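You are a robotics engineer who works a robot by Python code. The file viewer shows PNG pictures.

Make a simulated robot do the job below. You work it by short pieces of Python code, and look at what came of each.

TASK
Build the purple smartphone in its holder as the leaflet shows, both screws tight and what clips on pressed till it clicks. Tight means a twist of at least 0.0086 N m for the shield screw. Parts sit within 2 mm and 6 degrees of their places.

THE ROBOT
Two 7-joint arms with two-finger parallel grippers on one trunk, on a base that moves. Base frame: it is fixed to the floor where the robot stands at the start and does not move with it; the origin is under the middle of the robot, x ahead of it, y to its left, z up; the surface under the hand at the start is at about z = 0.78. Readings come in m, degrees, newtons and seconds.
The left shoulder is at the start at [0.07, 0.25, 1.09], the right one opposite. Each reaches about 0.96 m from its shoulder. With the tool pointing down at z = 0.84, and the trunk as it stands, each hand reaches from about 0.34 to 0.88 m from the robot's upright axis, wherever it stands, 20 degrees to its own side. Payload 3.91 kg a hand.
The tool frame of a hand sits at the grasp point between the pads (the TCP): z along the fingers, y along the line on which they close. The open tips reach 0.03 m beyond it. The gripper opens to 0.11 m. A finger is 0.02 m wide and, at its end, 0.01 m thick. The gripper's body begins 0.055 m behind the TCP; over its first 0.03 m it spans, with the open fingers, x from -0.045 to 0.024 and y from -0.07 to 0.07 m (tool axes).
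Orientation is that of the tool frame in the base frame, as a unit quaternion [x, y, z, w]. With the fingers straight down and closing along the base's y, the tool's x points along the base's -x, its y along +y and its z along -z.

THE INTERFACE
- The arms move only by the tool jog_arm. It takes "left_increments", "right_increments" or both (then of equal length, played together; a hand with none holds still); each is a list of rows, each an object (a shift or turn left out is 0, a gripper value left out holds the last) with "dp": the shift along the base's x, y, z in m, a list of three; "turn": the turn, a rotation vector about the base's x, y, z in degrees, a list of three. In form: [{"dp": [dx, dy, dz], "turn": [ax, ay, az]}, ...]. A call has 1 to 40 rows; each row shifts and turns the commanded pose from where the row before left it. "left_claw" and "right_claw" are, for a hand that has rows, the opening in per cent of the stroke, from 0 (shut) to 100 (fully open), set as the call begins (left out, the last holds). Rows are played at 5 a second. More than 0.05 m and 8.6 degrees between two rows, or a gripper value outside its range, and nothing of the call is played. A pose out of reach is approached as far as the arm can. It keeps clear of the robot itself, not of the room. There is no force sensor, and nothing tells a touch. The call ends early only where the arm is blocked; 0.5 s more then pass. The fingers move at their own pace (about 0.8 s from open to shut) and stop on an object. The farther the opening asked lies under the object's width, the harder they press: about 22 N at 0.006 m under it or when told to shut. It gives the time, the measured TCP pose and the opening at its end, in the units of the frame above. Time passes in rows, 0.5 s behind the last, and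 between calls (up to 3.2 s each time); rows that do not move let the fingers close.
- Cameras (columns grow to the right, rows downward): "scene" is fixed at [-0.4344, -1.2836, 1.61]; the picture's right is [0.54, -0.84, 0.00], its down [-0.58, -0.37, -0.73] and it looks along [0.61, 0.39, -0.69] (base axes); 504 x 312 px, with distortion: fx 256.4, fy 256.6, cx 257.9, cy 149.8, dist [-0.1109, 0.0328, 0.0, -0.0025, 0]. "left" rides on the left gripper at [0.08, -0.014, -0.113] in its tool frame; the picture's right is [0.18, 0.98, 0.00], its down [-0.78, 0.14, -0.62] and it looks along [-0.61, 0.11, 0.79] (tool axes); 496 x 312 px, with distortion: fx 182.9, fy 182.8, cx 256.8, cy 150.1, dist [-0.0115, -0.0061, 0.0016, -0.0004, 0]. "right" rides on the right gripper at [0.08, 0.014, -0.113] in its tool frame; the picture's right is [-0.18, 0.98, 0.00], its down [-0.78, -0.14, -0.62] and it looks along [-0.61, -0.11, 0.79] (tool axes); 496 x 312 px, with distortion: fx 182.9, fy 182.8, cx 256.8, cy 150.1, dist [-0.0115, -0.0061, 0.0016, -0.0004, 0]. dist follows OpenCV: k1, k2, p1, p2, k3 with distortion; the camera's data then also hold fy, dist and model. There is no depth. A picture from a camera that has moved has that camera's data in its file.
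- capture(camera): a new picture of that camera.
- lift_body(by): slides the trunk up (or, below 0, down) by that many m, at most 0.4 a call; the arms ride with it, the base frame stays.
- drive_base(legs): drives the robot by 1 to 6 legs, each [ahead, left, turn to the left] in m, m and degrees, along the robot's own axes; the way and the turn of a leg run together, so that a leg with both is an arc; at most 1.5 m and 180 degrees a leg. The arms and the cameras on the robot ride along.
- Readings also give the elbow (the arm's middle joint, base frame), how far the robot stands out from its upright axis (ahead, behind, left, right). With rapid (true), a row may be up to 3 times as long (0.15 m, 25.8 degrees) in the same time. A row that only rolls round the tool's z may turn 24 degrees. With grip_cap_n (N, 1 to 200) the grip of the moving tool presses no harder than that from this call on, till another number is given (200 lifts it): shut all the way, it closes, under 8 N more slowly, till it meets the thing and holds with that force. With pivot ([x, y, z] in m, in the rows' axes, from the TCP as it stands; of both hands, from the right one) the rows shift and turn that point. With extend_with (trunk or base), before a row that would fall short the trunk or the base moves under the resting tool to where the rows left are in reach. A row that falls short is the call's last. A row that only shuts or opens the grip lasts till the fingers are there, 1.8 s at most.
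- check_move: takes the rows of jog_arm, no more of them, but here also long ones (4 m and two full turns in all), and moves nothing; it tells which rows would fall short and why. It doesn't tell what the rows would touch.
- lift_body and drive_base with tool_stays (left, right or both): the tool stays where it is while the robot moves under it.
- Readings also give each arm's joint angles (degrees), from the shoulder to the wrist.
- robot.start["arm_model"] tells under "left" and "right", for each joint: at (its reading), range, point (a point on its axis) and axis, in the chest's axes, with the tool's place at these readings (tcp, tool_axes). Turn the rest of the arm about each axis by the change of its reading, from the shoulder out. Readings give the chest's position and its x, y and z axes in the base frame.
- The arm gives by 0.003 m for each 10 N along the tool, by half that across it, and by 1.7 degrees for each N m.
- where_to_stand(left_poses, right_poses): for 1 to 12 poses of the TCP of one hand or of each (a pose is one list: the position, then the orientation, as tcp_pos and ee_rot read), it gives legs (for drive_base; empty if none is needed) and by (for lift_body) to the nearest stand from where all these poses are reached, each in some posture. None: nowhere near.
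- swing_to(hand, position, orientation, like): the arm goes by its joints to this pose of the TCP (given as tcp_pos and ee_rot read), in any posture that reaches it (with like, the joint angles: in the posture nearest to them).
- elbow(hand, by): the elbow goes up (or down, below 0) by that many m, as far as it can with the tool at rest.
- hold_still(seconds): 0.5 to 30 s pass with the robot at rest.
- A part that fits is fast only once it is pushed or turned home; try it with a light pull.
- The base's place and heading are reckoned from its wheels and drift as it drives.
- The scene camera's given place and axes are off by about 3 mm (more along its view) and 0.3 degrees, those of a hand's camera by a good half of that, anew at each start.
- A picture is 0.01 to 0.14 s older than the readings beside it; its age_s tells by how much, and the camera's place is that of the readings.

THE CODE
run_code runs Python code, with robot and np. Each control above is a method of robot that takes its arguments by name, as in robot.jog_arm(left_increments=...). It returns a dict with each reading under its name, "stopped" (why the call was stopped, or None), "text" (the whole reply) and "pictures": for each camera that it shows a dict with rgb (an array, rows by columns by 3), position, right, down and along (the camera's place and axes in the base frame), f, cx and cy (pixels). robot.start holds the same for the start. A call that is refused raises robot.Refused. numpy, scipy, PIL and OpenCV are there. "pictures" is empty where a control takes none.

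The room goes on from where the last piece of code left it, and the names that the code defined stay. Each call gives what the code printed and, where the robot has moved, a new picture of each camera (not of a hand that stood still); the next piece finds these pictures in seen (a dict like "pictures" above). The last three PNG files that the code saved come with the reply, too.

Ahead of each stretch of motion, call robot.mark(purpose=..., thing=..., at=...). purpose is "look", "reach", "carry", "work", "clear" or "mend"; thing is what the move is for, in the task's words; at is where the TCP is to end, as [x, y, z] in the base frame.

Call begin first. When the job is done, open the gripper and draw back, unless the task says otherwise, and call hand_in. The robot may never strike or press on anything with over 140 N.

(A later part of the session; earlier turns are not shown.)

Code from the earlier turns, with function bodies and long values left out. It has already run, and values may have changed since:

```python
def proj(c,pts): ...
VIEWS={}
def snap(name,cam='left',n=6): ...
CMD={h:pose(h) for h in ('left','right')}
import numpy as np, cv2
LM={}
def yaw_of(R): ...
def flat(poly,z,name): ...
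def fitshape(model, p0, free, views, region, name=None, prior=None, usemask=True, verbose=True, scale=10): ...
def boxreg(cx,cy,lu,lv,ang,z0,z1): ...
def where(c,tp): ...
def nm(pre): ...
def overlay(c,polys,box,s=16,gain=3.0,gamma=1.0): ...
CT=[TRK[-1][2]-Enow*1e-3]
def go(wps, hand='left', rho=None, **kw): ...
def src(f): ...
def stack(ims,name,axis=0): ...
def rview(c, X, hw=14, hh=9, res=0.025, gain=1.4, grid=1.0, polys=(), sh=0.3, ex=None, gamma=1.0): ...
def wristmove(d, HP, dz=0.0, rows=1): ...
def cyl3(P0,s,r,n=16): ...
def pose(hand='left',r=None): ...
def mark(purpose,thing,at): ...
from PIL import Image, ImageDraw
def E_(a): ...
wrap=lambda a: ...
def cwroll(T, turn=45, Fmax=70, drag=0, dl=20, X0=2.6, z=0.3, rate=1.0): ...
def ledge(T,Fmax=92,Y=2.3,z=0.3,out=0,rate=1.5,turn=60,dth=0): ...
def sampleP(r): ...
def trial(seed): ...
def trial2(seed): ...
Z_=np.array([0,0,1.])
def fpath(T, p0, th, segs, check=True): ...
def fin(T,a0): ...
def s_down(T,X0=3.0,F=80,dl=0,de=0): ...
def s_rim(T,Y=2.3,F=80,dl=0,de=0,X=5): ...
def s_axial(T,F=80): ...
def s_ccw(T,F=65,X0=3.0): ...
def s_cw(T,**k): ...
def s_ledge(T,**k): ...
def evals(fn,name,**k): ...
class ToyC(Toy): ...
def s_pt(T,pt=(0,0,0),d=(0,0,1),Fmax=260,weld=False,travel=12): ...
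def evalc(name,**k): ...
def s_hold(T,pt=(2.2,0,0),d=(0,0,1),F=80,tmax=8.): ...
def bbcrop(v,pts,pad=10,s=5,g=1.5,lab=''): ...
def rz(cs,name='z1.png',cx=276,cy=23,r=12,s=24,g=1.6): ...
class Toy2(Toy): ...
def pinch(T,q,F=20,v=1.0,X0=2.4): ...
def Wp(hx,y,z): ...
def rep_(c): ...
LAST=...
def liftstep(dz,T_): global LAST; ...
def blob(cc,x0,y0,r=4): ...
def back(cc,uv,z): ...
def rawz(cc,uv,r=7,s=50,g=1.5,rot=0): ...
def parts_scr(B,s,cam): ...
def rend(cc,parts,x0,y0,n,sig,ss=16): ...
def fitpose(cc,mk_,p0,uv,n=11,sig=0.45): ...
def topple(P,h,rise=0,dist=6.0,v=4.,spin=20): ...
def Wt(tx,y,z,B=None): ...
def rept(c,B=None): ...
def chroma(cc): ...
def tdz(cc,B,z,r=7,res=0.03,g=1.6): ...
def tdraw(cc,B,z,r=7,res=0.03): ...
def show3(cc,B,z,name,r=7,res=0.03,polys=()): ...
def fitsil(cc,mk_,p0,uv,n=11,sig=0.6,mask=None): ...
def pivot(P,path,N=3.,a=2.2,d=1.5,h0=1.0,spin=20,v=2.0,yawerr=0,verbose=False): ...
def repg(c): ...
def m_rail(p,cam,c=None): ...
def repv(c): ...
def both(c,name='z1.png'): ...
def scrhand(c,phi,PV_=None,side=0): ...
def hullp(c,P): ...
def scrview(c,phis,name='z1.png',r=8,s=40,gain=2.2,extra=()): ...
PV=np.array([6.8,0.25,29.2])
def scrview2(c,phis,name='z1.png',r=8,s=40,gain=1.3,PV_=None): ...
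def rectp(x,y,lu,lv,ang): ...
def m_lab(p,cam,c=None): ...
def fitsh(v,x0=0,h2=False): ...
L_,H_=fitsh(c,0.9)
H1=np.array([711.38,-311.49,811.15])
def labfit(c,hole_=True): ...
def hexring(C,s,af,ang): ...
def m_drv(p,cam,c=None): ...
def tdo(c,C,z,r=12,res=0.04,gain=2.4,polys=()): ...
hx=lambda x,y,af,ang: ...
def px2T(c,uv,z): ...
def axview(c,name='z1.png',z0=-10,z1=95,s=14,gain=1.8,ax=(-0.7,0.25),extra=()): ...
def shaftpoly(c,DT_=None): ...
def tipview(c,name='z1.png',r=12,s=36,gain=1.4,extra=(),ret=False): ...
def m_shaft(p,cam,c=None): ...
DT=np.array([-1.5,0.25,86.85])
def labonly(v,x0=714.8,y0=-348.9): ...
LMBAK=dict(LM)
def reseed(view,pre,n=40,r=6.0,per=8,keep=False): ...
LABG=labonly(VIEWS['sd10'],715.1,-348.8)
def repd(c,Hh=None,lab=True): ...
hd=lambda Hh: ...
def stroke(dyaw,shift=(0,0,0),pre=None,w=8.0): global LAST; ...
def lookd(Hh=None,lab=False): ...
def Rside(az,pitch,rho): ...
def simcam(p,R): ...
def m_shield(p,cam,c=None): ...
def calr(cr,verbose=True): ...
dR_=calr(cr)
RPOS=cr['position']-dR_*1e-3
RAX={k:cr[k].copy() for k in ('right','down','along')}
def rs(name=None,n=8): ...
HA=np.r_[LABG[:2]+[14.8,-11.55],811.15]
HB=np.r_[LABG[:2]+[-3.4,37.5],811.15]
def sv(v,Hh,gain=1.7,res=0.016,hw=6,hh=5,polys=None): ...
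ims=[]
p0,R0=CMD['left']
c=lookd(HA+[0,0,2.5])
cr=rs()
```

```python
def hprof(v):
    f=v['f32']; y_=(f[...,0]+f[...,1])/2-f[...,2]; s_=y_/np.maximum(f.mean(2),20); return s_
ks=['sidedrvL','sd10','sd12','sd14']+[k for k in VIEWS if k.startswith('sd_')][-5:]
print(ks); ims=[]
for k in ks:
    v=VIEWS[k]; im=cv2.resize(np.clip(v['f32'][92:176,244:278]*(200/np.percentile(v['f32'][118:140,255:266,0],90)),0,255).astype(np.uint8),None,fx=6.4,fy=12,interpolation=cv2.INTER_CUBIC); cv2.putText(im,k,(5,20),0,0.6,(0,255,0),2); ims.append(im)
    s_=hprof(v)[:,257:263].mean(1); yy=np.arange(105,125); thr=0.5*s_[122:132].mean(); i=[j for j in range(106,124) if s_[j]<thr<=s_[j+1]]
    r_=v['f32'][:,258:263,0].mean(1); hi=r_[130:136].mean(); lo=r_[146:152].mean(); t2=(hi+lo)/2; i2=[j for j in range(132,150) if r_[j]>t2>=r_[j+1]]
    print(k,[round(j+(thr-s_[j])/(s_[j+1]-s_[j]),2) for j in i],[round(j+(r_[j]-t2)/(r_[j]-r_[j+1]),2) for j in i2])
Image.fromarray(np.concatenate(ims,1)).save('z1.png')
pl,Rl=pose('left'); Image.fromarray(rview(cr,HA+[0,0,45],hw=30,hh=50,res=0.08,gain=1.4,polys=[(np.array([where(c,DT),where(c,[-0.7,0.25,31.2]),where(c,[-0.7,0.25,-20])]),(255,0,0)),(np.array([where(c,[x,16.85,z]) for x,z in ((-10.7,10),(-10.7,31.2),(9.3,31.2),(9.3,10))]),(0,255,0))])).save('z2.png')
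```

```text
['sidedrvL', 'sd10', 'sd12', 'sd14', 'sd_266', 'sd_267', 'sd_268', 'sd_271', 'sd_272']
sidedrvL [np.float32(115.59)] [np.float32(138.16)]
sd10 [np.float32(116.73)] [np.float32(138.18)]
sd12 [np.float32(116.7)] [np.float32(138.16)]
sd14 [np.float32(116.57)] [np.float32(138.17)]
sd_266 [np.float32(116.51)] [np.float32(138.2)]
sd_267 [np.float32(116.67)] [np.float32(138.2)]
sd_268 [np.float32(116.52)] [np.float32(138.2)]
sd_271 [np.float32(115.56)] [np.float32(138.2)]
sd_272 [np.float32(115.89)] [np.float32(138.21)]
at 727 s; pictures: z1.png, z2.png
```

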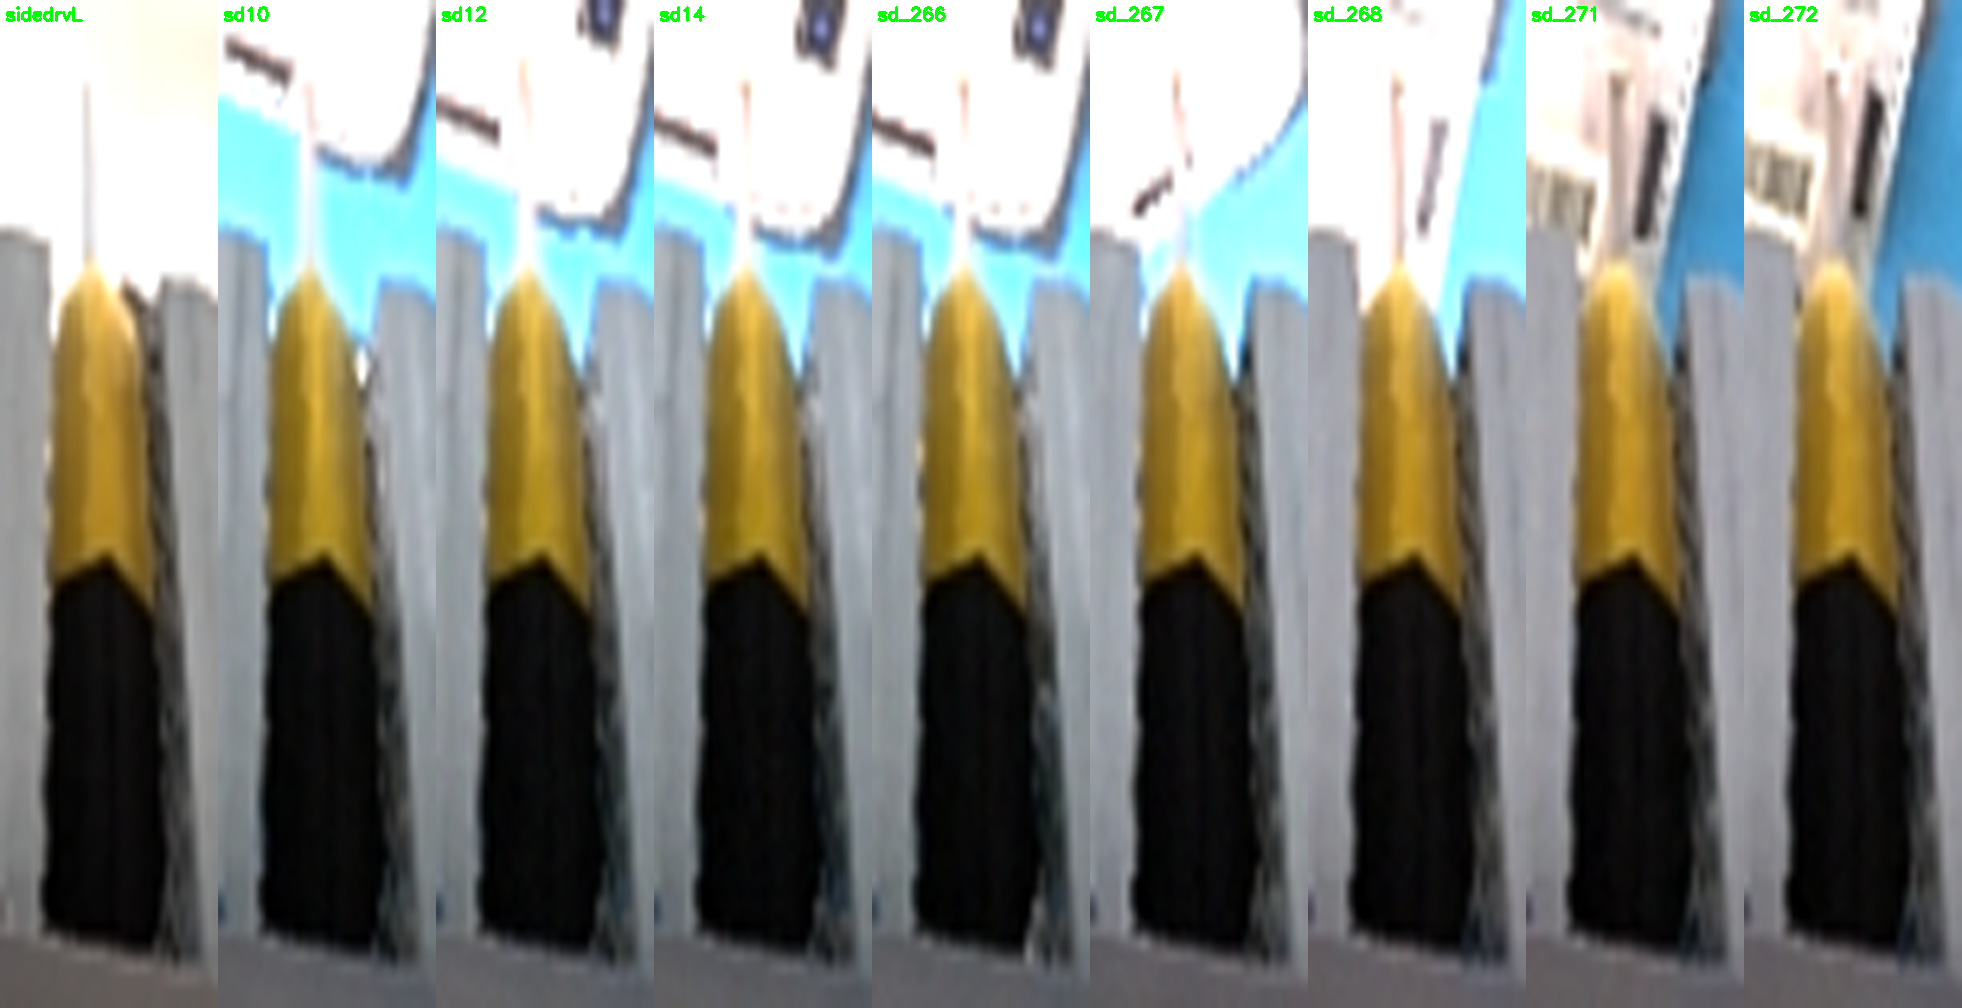

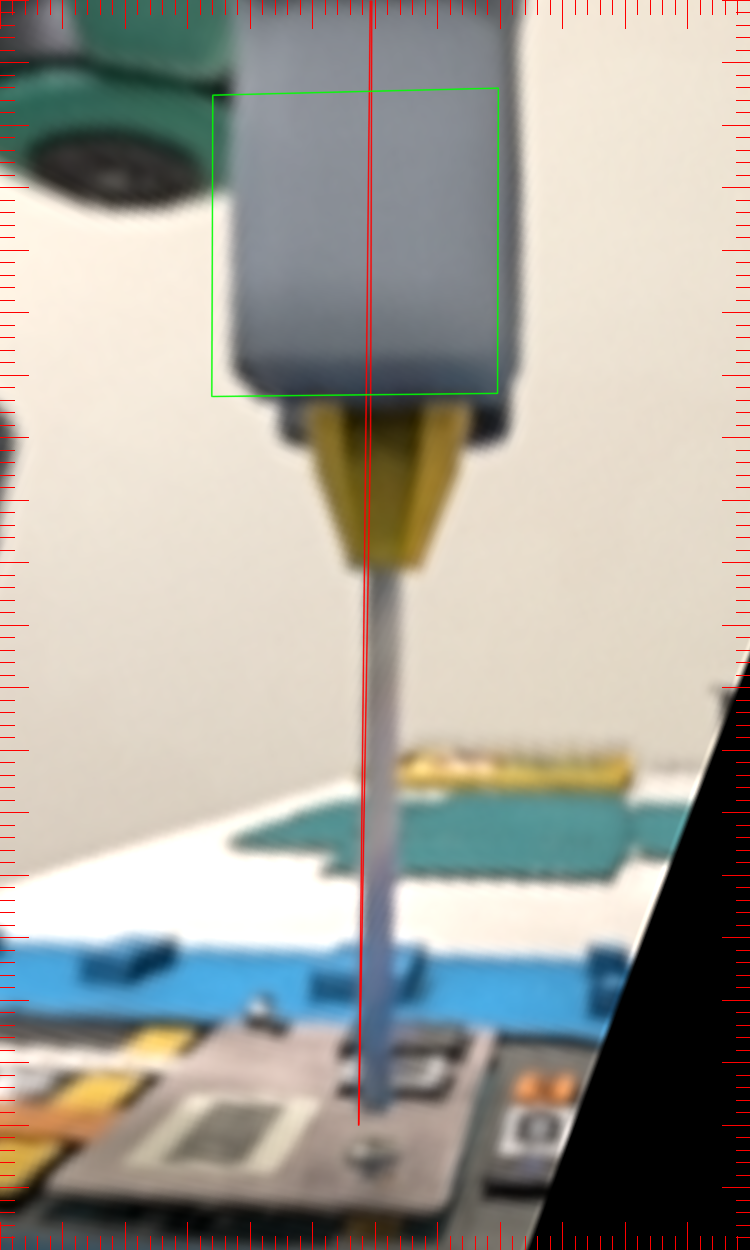

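```python
def rplane(v,Hh,xs,zs):
    d=Hh-v['position']*1e3; d[2]=0; d/=np.linalg.norm(d); ex=np.array([d[1],-d[0],0]); A,B=np.meshgrid(xs,zs)
    uv=proj(v,((Hh+A[...,None]*ex+B[...,None]*Z_).reshape(-1,3))*1e-3).reshape(*A.shape,2).astype(np.float32); return cv2.remap(v['f32'].astype(np.float32),uv[...,0],uv[...,1],cv2.INTER_CUBIC)
RREF=cr
def ralign(v):
    # keep the side view registered on the shield (the trunk may move a little)
    Hh=np.r_[LABG[:2],811.15]; xs=np.arange(-26,6,0.2); zs=np.arange(7,-12,-0.2)
    a=rplane(RREF,Hh,xs,zs); tot=np.zeros(2); d=Hh-v['position']*1e3; d[2]=0; d/=np.linalg.norm(d); ex=np.array([d[1],-d[0],0])
    hp=lambda f:(lambda g:(g-cv2.GaussianBlur(g,(0,0),8)).astype(np.float32))(np.log(f.mean(2)+8))
    for it in range(2):
        b=rplane(v,Hh,xs,zs); A=hp(a); B=hp(b); m=20; r=cv2.matchTemplate(B,A[m:-m,m:-m],cv2.TM_CCOEFF_NORMED); j,i=np.unravel_index(r.argmax(),r.shape); j=np.clip(j,1,r.shape[0]-2); i=np.clip(i,1,r.shape[1]-2)
        sp=lambda a0,a1,a2:0.5*(a0-a2)/(a0-2*a1+a2); dx=(i-m+sp(*r[j,i-1:i+2]))*0.2; dz=-(j-m+sp(*r[j-1:j+2,i]))*0.2
        v['position']=v['position']-(dx*ex+dz*Z_)*1e-3; tot+=[dx,dz]
    return tot,r.max()
def bitmeas(v,Hh):
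    xs=np.arange(-8,8,0.05); zs=np.arange(62,40,-0.1); f=rplane(v,Hh,xs,zs); y_=((f[...,0]+f[...,1])/2-f[...,2])/np.maximum(f.mean(2),25)
    bg=np.median(y_[-20:,:40]); y_=y_-bg; col=y_[:,(np.abs(xs-np.average(xs,weights=np.clip(y_[60:100].mean(0),0,None)**2))<1.6)].mean(1); hi=np.percentile(col,85); j=np.where(col>hi/2)[0].max(); zc=zs[j]-0.1*(col[j]-hi/2)/(col[j]-col[j+1])
    zs2=zc-np.arange(2,13,0.25); f=rplane(v,Hh,xs,zs2).mean(2); xc=[]
    for row in f:
        b_=np.polyval(np.polyfit(np.r_[xs[:50],xs[-50:]],np.r_[row[:50],row[-50:]],1),xs); w=np.clip(b_-row,0,None); t=w.max()*0.3; k=np.where(w>t)[0]; xc.append((xs[k[0]]+xs[k[-1]])/2)
    x1=np.median(xc)
    zs3=zc-np.arange(33.5,36.5,0.25); f=rplane(v,Hh,xs,zs3).mean(0); return x1,zc
t_,q_=ralign(cr); print(t_,q_, bitmeas(cr,HA))
v0=VIEWS['Rs1']; v0['position']=RPOS.copy(); print(ralign(v0),bitmeas(v0,HA))
print('label now',labonly(c,*LABG[:2])-LABG)
Image.fromarray(np.concatenate([rview(v,HA+[0,0,25],hw=8,hh=28,res=0.04,gain=1.5,sh=0.6,polys=[(np.array([HA,HA+[0,0,52]]),(255,255,0))]) for v in (v0,cr)],1)).save('z1.png')
```

```text
[-0.00036429 -0.00074925] 0.9999849 (np.float64(0.599999999999969), np.float64(49.883368452638216))
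(array([ 0.15294629, -0.06486618]), np.float32(0.9919577)) (np.float64(1.8499999999999641), np.float64(47.47686864994446))
label now [-0.16751129 -0.52788532  2.46971585]
at 727 s; pictures: z1.png
```

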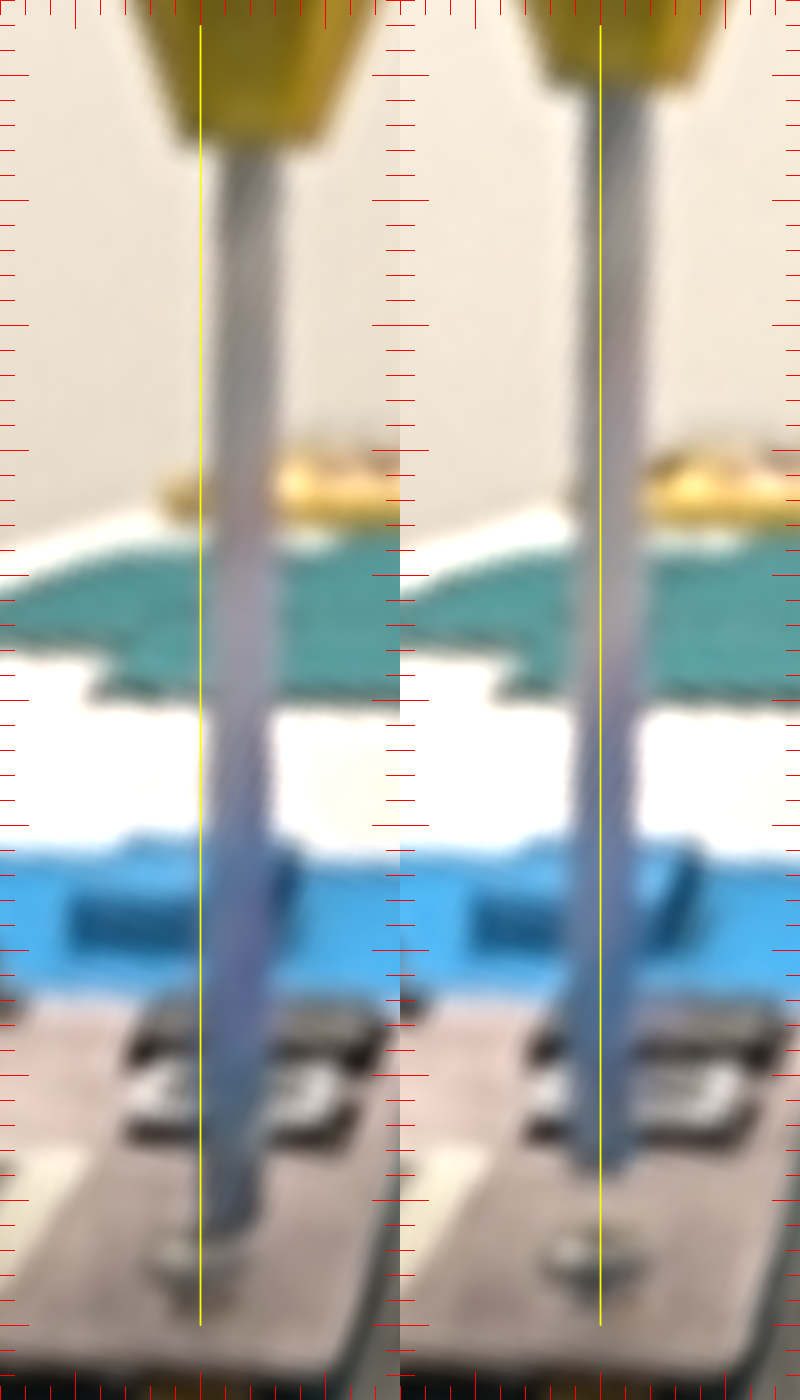

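```python
def shaftx(v,Hh,z0,z1):
    xs=np.arange(-7,7,0.04); f=rplane(v,Hh,xs,np.arange(z0,z1,0.25)).mean(2).mean(0); b_=np.polyval(np.polyfit(np.r_[xs[:40],xs[-40:]],np.r_[f[:40],f[-40:]],1),xs); w=b_-f; k=np.where(w>w.max()*0.35)[0]; return (xs[k[0]]+xs[k[-1]])/2
ZW=[(20.3,23.3)]
def side(Hh=None,show_=True):
    Hh=HA if Hh is None else Hh
    v=rs(); t_,q_=ralign(v); x1,zc=bitmeas(v,Hh); x1=shaftx(v,Hh,zc-11,zc-3); x2=shaftx(v,Hh,*ZW[0]); zt=zc-43.7; zm=np.mean(ZW[0]); xt=x2-(x1-x2)*(zm-zt)/(zc-7-zm)
    print('   side: tip x %.2f (top %.2f mid %.2f) cone z %.2f | reg %s q %.2f'%(xt,x1,x2,zc,t_.round(2),q_)); v['xt']=xt; v['zc']=zc; return v
def pair(c,v,Hh=None,name='z1.png',gain=2.0,h=2.5):
    Hh=HA if Hh is None else Hh
    stack([sv(v,Hh,polys=[(np.array([Hh-[0,0,2],Hh-[0,0,0.5]]),(255,255,0))]),cv2.resize(tipview(c,r=8,s=39,gain=gain,extra=hd(Hh+[0,0,h]),ret=True)[1],(625,625))],name,axis=1)
cr=side()
wristmove(np.array([-0.25,-0.55]),DT,dz=-1.2); c=lookd(HA+[0,0,2.5]); cr=side(); pair(c,cr)
```

```text
side: tip x -0.10 (top 0.56 mid 0.18) cone z 49.88 | reg [ 0. -0.] q 1.00
yaw -176.2 q7 76 | tip-head [-1.46  0.27  1.02]  label shift [0. 0.] corrected [-1.46  0.27] | z 814.67 off [0.06 0.63 0.39] tilt [-0.06 -0.3 ] gap 13.2 n 23
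   side: tip x -0.29 (top 0.34 mid 0.00) cone z 48.58 | reg [0.01 0.07] q 1.00
at 728 s; pictures: scene, z1.png
```

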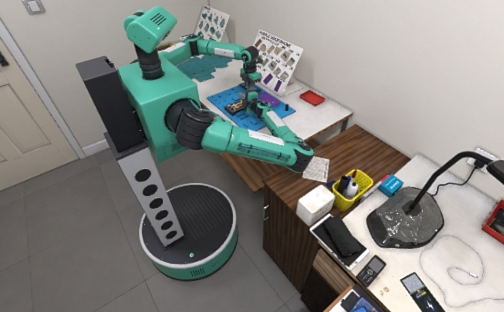

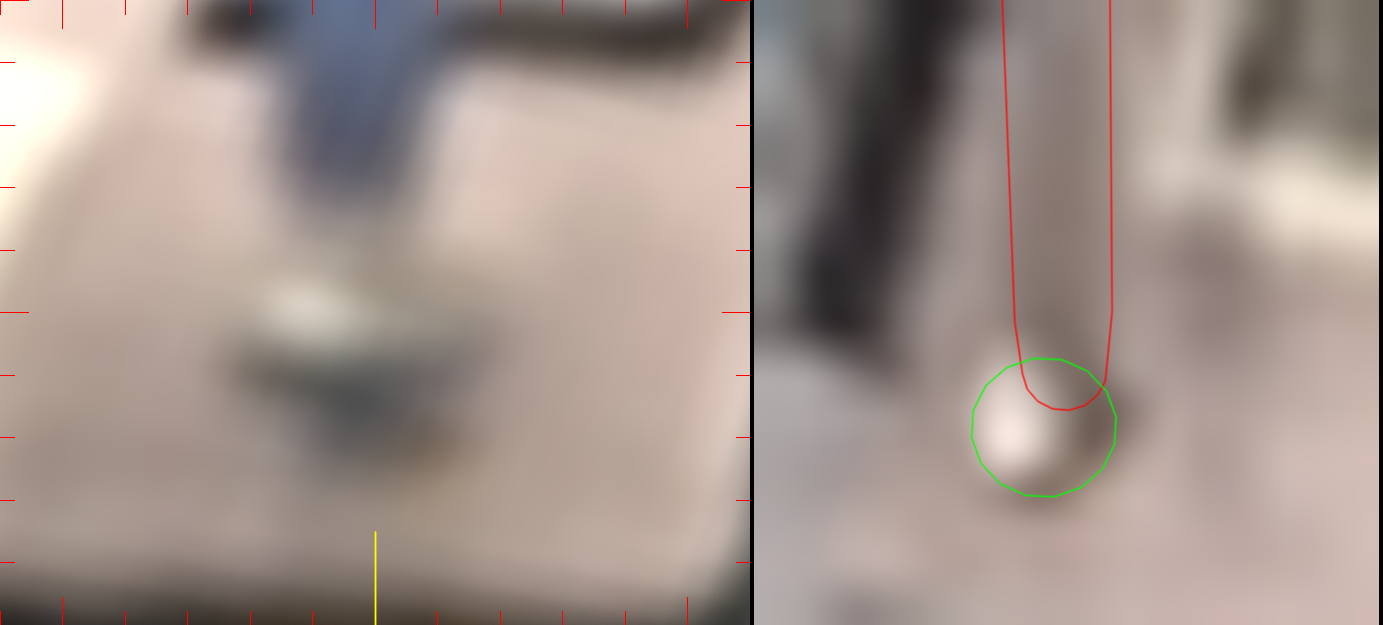

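```python
def trunk(dz):
    global LAST
    LAST=robot.lift_body(by=dz*1e-3); p0,R0=CMD['left']; CMD['left']=(p0+[0,0,dz*1e-3],R0); CT[0]=CT[0]+[0,0,dz*1e-3]
    print('trunk',dz,'t %.1f'%LAST['clock'],LAST['stopped'],LAST['chest position'],LAST['left_joint angles'])
trunk(-2.2); c=lookd(HA+[0,0,2.5]); cr=side(); pair(c,cr)
```

```text
trunk -2.2 t 728.4 None [0.018, -0.4979, 1.0863] [86.6, 32.0, -84.8, 103.6, -92.1, 93.7, 76.2]
yaw -176.2 q7 76 | tip-head [-1.35 -0.21 -0.08]  label shift [0. 0.] corrected [-1.35 -0.21] | z 813.57 off [0.01 0.13 1.49] tilt [ 0.05 -0.28] gap 13.2 n 25
   side: tip x -0.28 (top 0.34 mid 0.02) cone z 47.59 | reg [0.84 2.09] q 0.97
at 728 s; pictures: scene, z1.png
```

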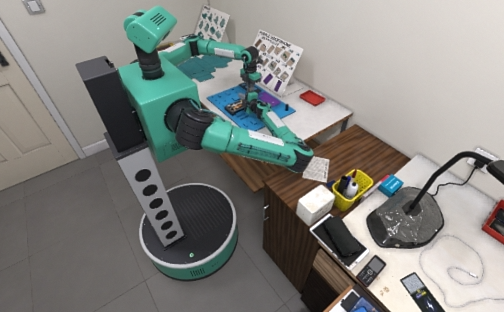

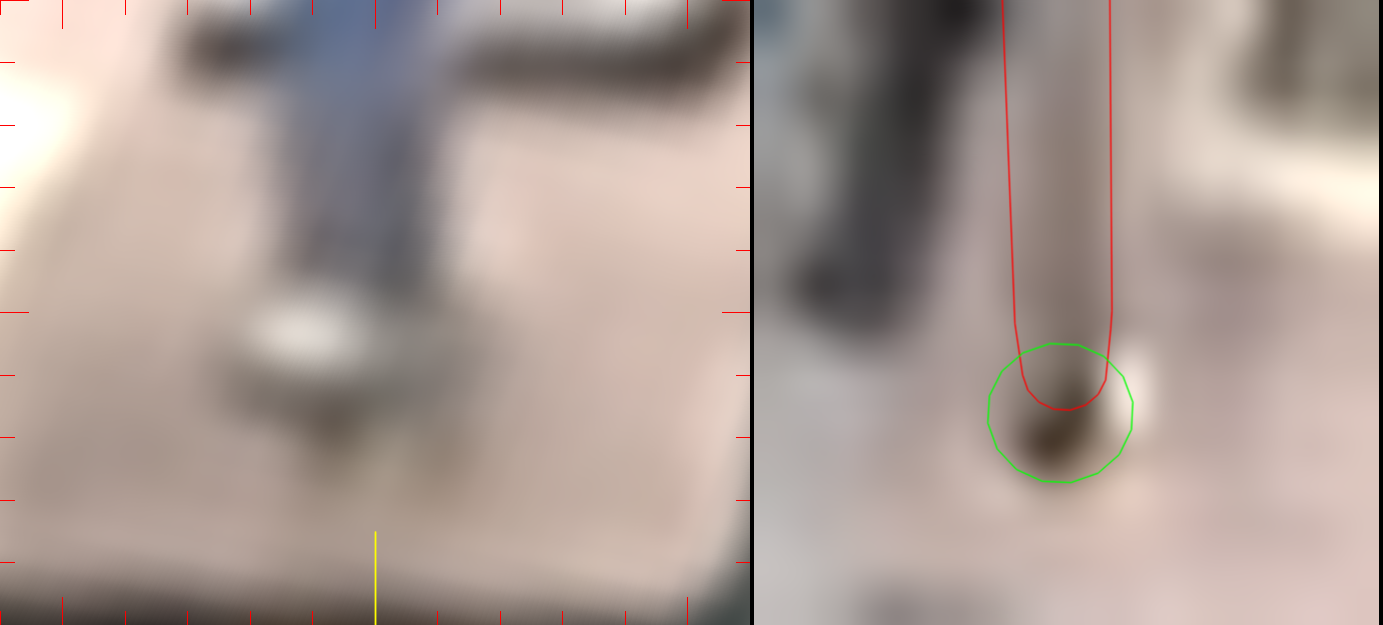

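```python
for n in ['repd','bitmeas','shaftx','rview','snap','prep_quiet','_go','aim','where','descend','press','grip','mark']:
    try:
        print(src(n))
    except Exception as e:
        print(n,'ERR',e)
print(ZW, HA, HB, CMD, LAST['left_joint angles'])
c=lookd(); v=side(); pair(c,v)
```

```text
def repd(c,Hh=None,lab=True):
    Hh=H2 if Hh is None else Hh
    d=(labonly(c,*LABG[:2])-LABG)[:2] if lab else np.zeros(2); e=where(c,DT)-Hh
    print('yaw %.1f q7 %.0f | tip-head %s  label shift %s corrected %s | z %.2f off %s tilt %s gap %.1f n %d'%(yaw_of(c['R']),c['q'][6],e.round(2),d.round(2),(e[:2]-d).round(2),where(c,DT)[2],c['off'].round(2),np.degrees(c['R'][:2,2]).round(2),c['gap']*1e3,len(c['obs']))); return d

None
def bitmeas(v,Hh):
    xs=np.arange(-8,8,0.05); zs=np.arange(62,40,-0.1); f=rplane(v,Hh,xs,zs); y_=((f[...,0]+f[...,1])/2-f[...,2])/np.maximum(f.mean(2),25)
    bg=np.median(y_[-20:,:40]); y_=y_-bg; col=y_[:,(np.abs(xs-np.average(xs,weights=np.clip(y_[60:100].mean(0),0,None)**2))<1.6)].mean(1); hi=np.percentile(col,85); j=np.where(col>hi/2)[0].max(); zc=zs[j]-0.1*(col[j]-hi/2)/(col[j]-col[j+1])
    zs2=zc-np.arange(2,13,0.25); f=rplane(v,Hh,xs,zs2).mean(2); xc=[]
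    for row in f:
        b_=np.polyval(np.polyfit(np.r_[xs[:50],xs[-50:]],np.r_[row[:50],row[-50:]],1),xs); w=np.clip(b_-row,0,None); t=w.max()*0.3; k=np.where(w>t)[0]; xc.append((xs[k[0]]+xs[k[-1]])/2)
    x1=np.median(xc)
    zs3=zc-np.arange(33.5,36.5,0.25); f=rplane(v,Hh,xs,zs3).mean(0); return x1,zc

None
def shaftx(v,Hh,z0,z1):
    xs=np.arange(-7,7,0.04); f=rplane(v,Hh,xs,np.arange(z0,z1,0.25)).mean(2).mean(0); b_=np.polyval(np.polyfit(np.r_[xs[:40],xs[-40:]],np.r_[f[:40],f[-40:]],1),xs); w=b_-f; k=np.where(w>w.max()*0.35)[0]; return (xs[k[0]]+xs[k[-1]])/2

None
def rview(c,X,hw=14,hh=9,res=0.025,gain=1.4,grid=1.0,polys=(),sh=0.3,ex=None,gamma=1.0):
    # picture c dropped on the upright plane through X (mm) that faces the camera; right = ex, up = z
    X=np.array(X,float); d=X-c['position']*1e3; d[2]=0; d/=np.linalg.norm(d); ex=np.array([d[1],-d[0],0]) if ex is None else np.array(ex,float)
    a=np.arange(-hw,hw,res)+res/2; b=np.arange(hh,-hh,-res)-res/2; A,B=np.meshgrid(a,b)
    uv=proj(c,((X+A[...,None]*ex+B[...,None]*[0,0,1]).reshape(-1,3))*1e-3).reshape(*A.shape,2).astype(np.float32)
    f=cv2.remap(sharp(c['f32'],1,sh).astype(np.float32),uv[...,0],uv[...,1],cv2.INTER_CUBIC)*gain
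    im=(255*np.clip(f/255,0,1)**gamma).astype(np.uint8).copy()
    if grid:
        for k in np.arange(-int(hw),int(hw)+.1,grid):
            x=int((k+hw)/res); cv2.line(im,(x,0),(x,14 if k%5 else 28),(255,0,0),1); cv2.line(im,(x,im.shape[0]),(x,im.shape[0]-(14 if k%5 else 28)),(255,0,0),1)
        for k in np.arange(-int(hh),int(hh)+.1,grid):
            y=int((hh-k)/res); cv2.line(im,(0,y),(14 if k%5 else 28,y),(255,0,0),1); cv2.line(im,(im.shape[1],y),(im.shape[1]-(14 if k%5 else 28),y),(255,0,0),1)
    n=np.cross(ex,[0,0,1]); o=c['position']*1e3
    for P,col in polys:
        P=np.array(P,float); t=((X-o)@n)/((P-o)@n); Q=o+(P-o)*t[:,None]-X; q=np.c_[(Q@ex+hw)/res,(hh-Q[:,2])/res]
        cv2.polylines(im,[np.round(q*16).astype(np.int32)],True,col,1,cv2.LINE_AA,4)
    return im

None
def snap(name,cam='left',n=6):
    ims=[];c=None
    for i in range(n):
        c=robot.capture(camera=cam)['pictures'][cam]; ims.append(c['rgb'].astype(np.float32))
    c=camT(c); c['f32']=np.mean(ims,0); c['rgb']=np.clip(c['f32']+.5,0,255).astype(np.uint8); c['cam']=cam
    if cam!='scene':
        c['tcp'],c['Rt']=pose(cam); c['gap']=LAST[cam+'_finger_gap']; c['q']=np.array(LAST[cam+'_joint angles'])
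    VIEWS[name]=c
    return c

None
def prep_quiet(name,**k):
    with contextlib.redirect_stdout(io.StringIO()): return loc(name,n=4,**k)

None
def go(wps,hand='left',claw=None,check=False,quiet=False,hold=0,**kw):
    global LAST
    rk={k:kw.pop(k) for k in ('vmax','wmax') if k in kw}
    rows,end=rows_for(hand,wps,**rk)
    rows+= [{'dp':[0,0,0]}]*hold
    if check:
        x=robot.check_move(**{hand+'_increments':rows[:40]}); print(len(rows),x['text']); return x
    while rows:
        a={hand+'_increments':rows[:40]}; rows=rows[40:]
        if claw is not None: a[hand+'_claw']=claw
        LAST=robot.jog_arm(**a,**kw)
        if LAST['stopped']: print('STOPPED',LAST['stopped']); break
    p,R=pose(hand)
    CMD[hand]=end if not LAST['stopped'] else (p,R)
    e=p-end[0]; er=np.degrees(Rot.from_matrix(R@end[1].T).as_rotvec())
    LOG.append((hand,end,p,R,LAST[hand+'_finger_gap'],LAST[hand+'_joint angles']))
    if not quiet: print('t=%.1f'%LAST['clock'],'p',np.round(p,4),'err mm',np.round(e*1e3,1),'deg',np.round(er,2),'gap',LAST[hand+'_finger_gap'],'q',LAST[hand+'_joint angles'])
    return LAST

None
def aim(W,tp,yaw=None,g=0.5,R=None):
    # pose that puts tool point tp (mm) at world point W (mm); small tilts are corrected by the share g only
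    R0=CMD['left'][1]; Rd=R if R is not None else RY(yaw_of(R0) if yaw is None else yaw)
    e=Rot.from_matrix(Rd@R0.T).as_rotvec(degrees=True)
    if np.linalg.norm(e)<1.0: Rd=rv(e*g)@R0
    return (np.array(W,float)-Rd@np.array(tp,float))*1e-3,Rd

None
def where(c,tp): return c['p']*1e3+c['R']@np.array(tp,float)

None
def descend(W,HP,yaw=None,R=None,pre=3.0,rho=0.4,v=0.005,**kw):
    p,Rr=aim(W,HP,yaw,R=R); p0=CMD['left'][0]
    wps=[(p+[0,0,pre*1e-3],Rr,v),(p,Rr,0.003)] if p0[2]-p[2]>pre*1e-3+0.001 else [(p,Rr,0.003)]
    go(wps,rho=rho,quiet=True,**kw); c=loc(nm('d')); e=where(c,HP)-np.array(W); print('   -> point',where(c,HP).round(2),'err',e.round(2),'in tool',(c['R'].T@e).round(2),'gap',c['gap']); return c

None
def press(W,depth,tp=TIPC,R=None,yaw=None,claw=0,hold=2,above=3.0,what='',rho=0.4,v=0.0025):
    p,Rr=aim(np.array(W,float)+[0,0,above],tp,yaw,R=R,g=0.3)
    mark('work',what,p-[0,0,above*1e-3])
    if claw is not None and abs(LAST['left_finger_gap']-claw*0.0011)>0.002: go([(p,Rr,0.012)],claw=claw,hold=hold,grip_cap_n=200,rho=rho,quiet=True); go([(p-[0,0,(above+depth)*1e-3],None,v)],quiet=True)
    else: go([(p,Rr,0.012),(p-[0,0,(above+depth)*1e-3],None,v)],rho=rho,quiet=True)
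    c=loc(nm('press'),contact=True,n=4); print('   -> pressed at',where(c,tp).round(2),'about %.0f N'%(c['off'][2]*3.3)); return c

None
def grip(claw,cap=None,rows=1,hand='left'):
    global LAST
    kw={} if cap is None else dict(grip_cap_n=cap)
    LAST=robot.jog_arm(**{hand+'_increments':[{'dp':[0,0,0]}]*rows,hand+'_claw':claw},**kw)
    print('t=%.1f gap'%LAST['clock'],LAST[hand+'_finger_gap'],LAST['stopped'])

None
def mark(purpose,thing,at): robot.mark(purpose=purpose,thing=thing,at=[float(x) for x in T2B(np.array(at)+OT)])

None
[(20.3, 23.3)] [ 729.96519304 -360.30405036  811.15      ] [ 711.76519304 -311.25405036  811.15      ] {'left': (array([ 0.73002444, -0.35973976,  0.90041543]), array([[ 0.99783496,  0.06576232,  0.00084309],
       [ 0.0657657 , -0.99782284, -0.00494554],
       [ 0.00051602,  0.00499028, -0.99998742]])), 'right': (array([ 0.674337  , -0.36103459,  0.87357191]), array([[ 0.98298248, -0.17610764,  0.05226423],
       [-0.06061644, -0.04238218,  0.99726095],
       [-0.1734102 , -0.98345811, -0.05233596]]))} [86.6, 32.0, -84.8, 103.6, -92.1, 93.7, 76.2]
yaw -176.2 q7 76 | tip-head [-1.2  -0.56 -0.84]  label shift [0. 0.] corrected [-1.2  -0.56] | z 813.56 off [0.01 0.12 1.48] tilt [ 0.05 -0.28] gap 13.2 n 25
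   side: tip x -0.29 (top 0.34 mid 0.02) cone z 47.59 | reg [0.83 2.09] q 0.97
at 728 s; pictures: z1.png
```

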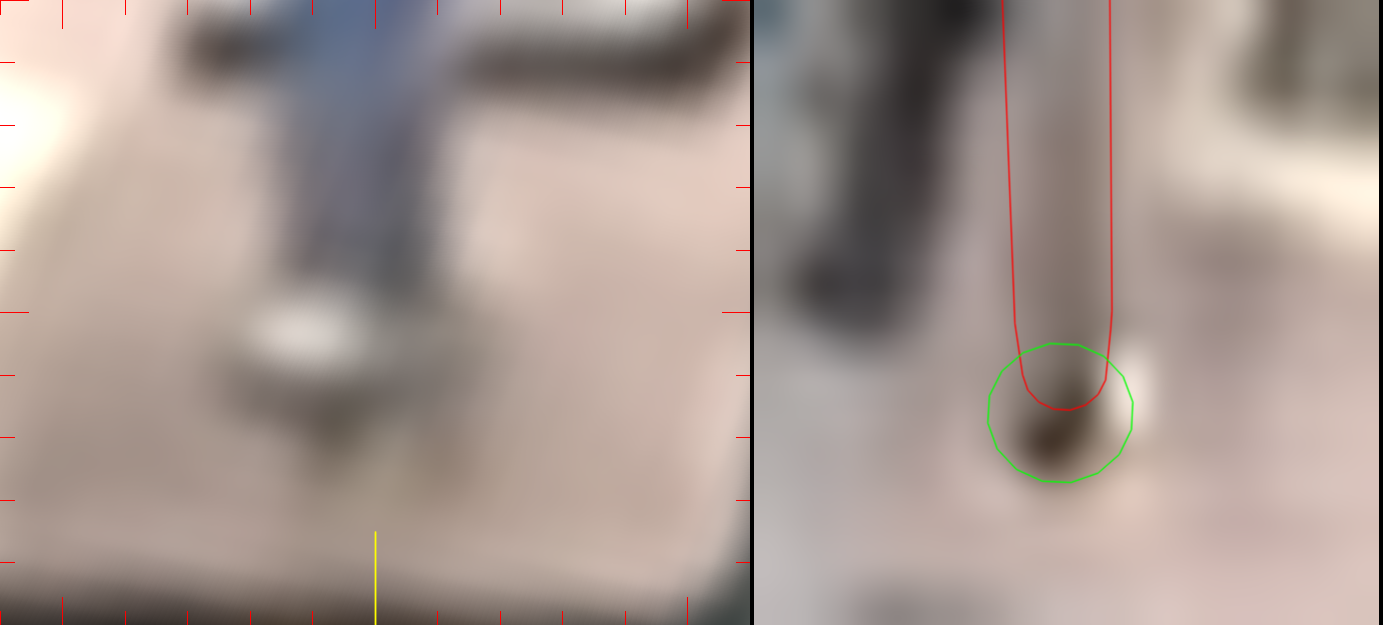

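```python
from PIL import Image
a=cv2.resize(c['rgb'],None,fx=2,fy=2,interpolation=cv2.INTER_CUBIC); b=cv2.resize(v['rgb'],None,fx=2,fy=2,interpolation=cv2.INTER_CUBIC)
Image.fromarray(np.vstack([a,b])).save('z1.png')
s_=snap('sc_now',cam='scene'); Image.fromarray(cv2.resize(s_['rgb'],None,fx=3,fy=3,interpolation=cv2.INTER_CUBIC)).save('z2.png')
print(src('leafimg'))
```

```text
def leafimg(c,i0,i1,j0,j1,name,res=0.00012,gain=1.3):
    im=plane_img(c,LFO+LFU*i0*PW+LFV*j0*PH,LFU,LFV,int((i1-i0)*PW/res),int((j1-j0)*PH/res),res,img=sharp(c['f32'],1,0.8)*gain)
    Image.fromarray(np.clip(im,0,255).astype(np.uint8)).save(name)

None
at 728 s; pictures: z1.png, z2.png
```

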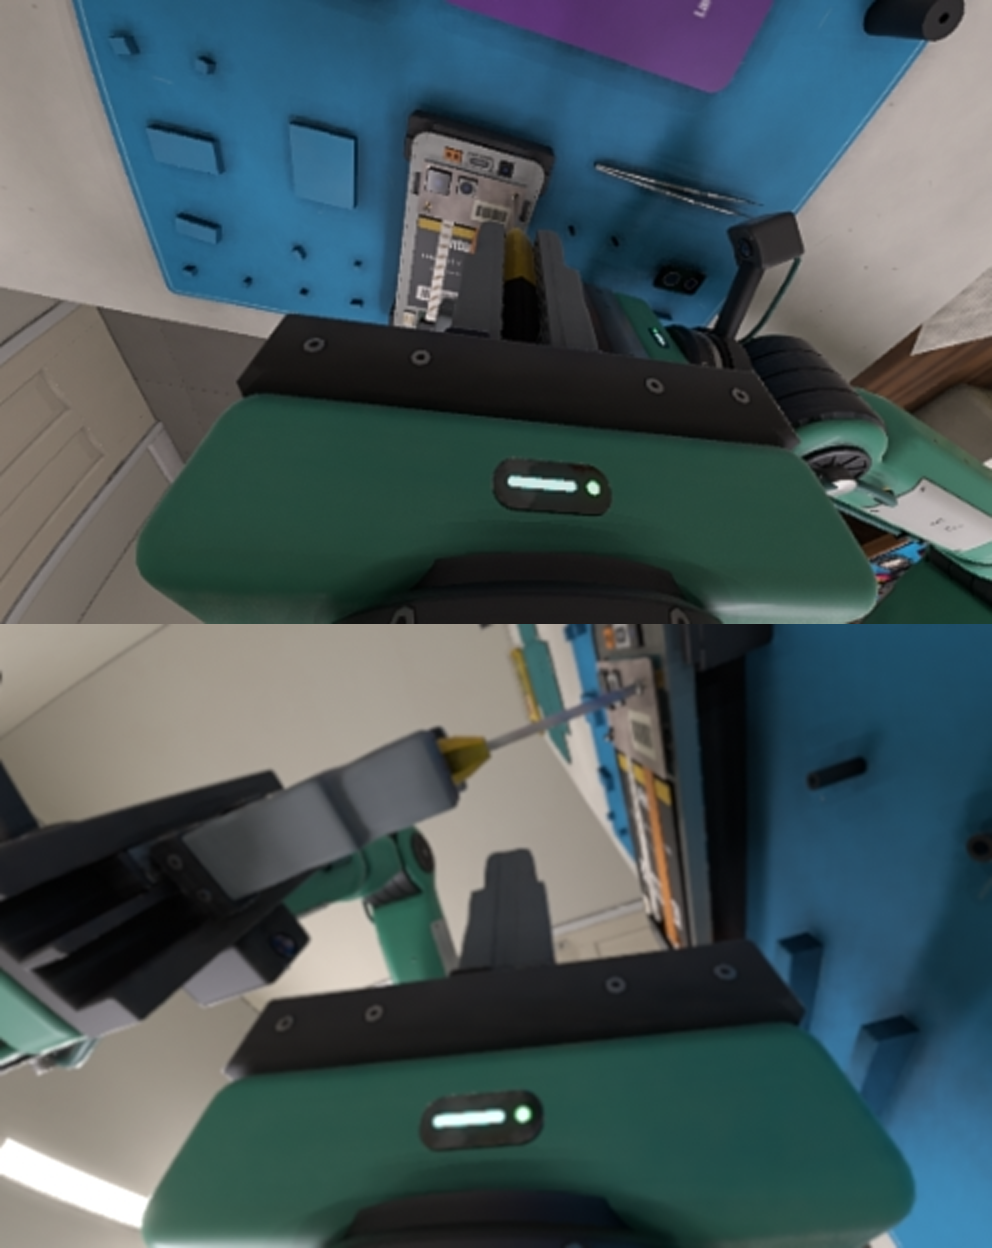

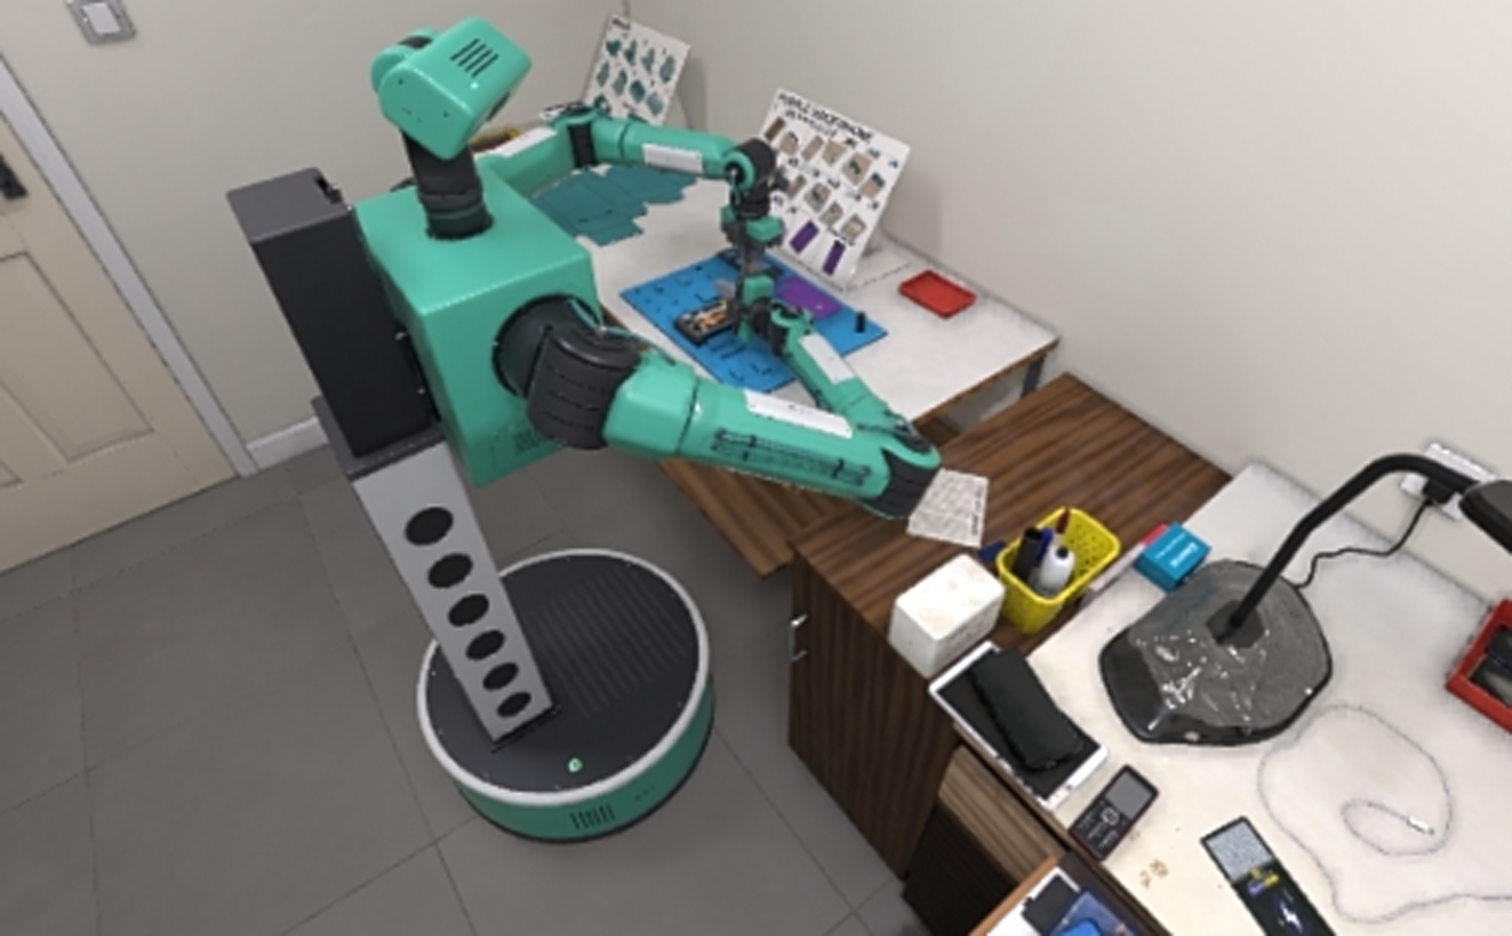

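```python
mark('work','shield screw',CMD['left'][0])
stroke(-35); c=lookd(); v=side(); pair(c,v)
```

```text
yaw 148.8 q7 41 | tip-head [-1.09  0.04 -0.55]  label shift [0. 0.] corrected [-1.09  0.04] | z 813.85 off [-0.09  0.64  1.77] tilt [ 0.01 -0.2 ] gap 13.2 n 19
   side: tip x 0.05 (top 0.40 mid 0.22) cone z 47.56 | reg [0.5  2.01] q 0.98
at 730 s; pictures: scene, left, z1.png
```

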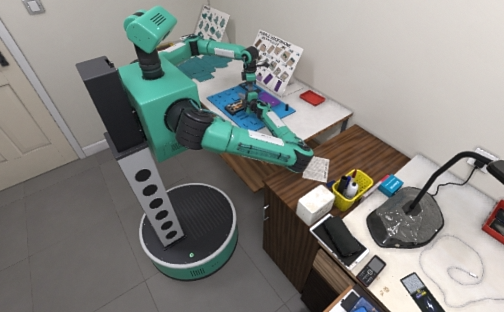

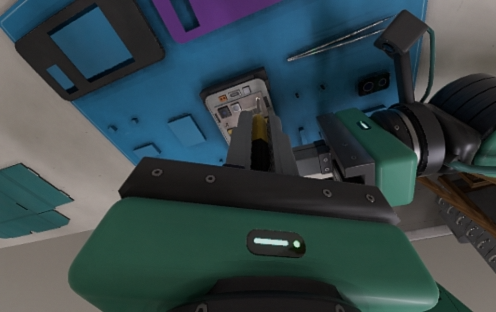

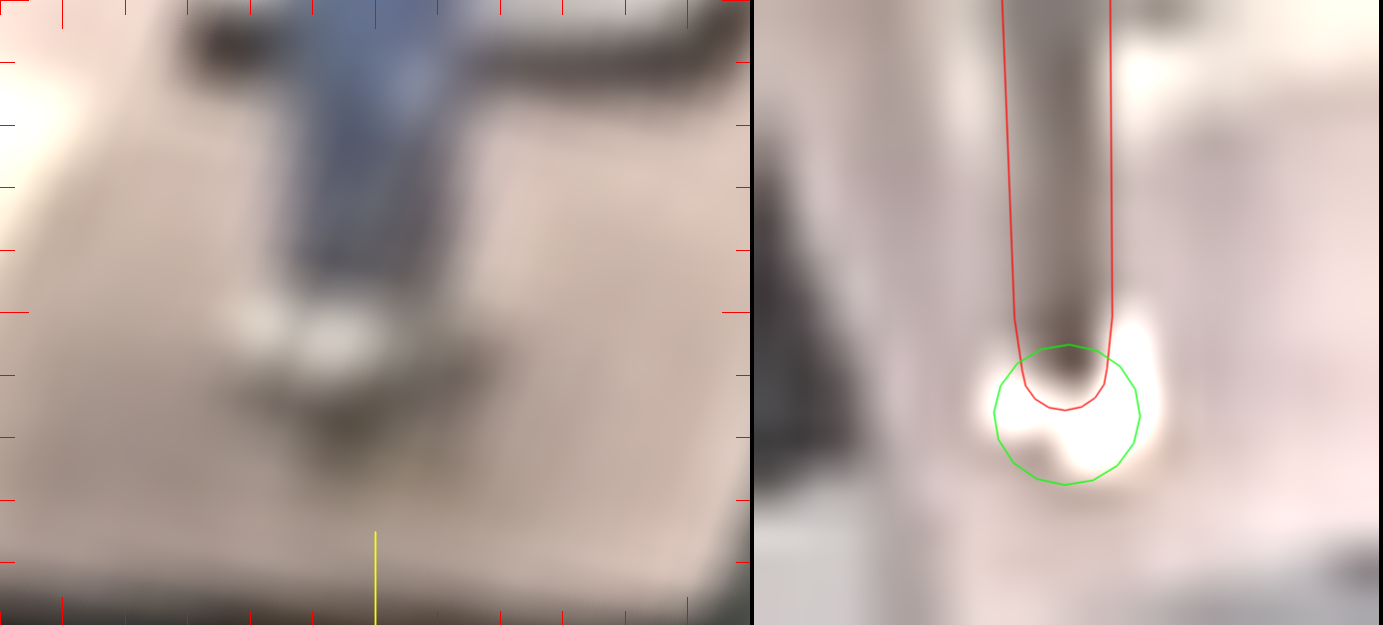

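```python
SEQ=[(148.8,c,v)]
stroke(-55); c=lookd(); v=side(); pair(c,v,gain=1.4); SEQ.append((yaw_of(c['R']),c,v))
```

```text
yaw 93.9 q7 -14 | tip-head [-1.14  0.8  -1.34]  label shift [0. 0.] corrected [-1.14  0.8 ] | z 813.06 off [0.92 1.27 0.97] tilt [-0.85 -0.04] gap 13.2 n 11
   side: tip x -0.69 (top -0.18 mid -0.44) cone z 47.54 | reg [0.79 1.83] q 0.98
at 731 s; pictures: scene, left, z1.png
```

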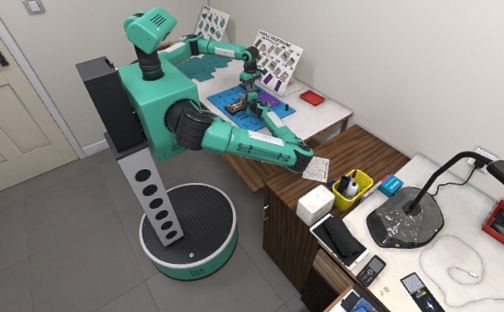

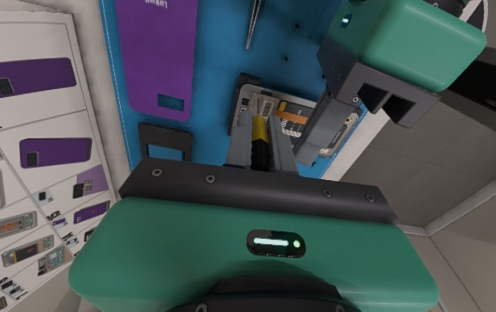

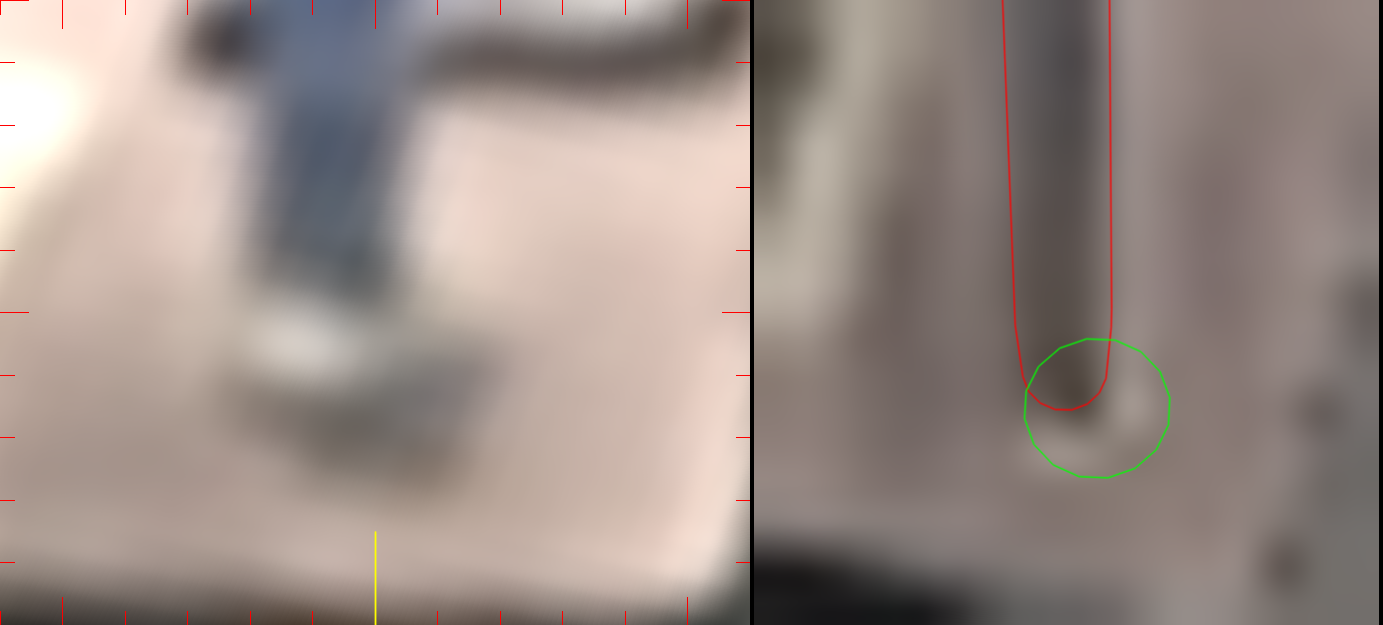

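```python
names_=[k for k in VIEWS if k.startswith('Rs')]; print(names_[-12:])
vs=[VIEWS[k] for k in names_[-6:]]
ims=[rview(x,HA+[0,0,3],hw=5,hh=5,res=0.02,gain=1.7,sh=1.0,polys=[(cyl3(HA,Z_,1.25),(255,255,0))]) for x in vs]
Image.fromarray(np.vstack([np.hstack(ims[:3]),np.hstack(ims[3:])])).save('z1.png')
for x in vs: print(x.get('xt'),x.get('zc'),x['position']*1e3)
```

```text
['Rs1', 'Rs_270', 'Rs_273', 'Rs_274', 'Rs_276', 'Rs_278', 'Rs_280', 'Rs_282', 'Rs_284']
-0.10144747875577925 49.88406252637488 [ 745.57032441 -478.10990542  850.74795724]
-0.29076889454579957 48.58220566660147 [ 745.55596458 -478.11328073  850.67451142]
-0.2849615923326172 47.59155478365699 [ 744.75734207 -478.3009984   848.65823793]
-0.2850068247694155 47.59019481800476 [ 744.75788294 -478.30087126  848.65878443]
0.04785565031510938 47.55935253798941 [ 745.08012347 -478.22512804  848.73308019]
-0.6892256255427044 47.53825573846677 [ 744.80147267 -478.29062542  848.915709  ]
at 731 s; pictures: z1.png
```

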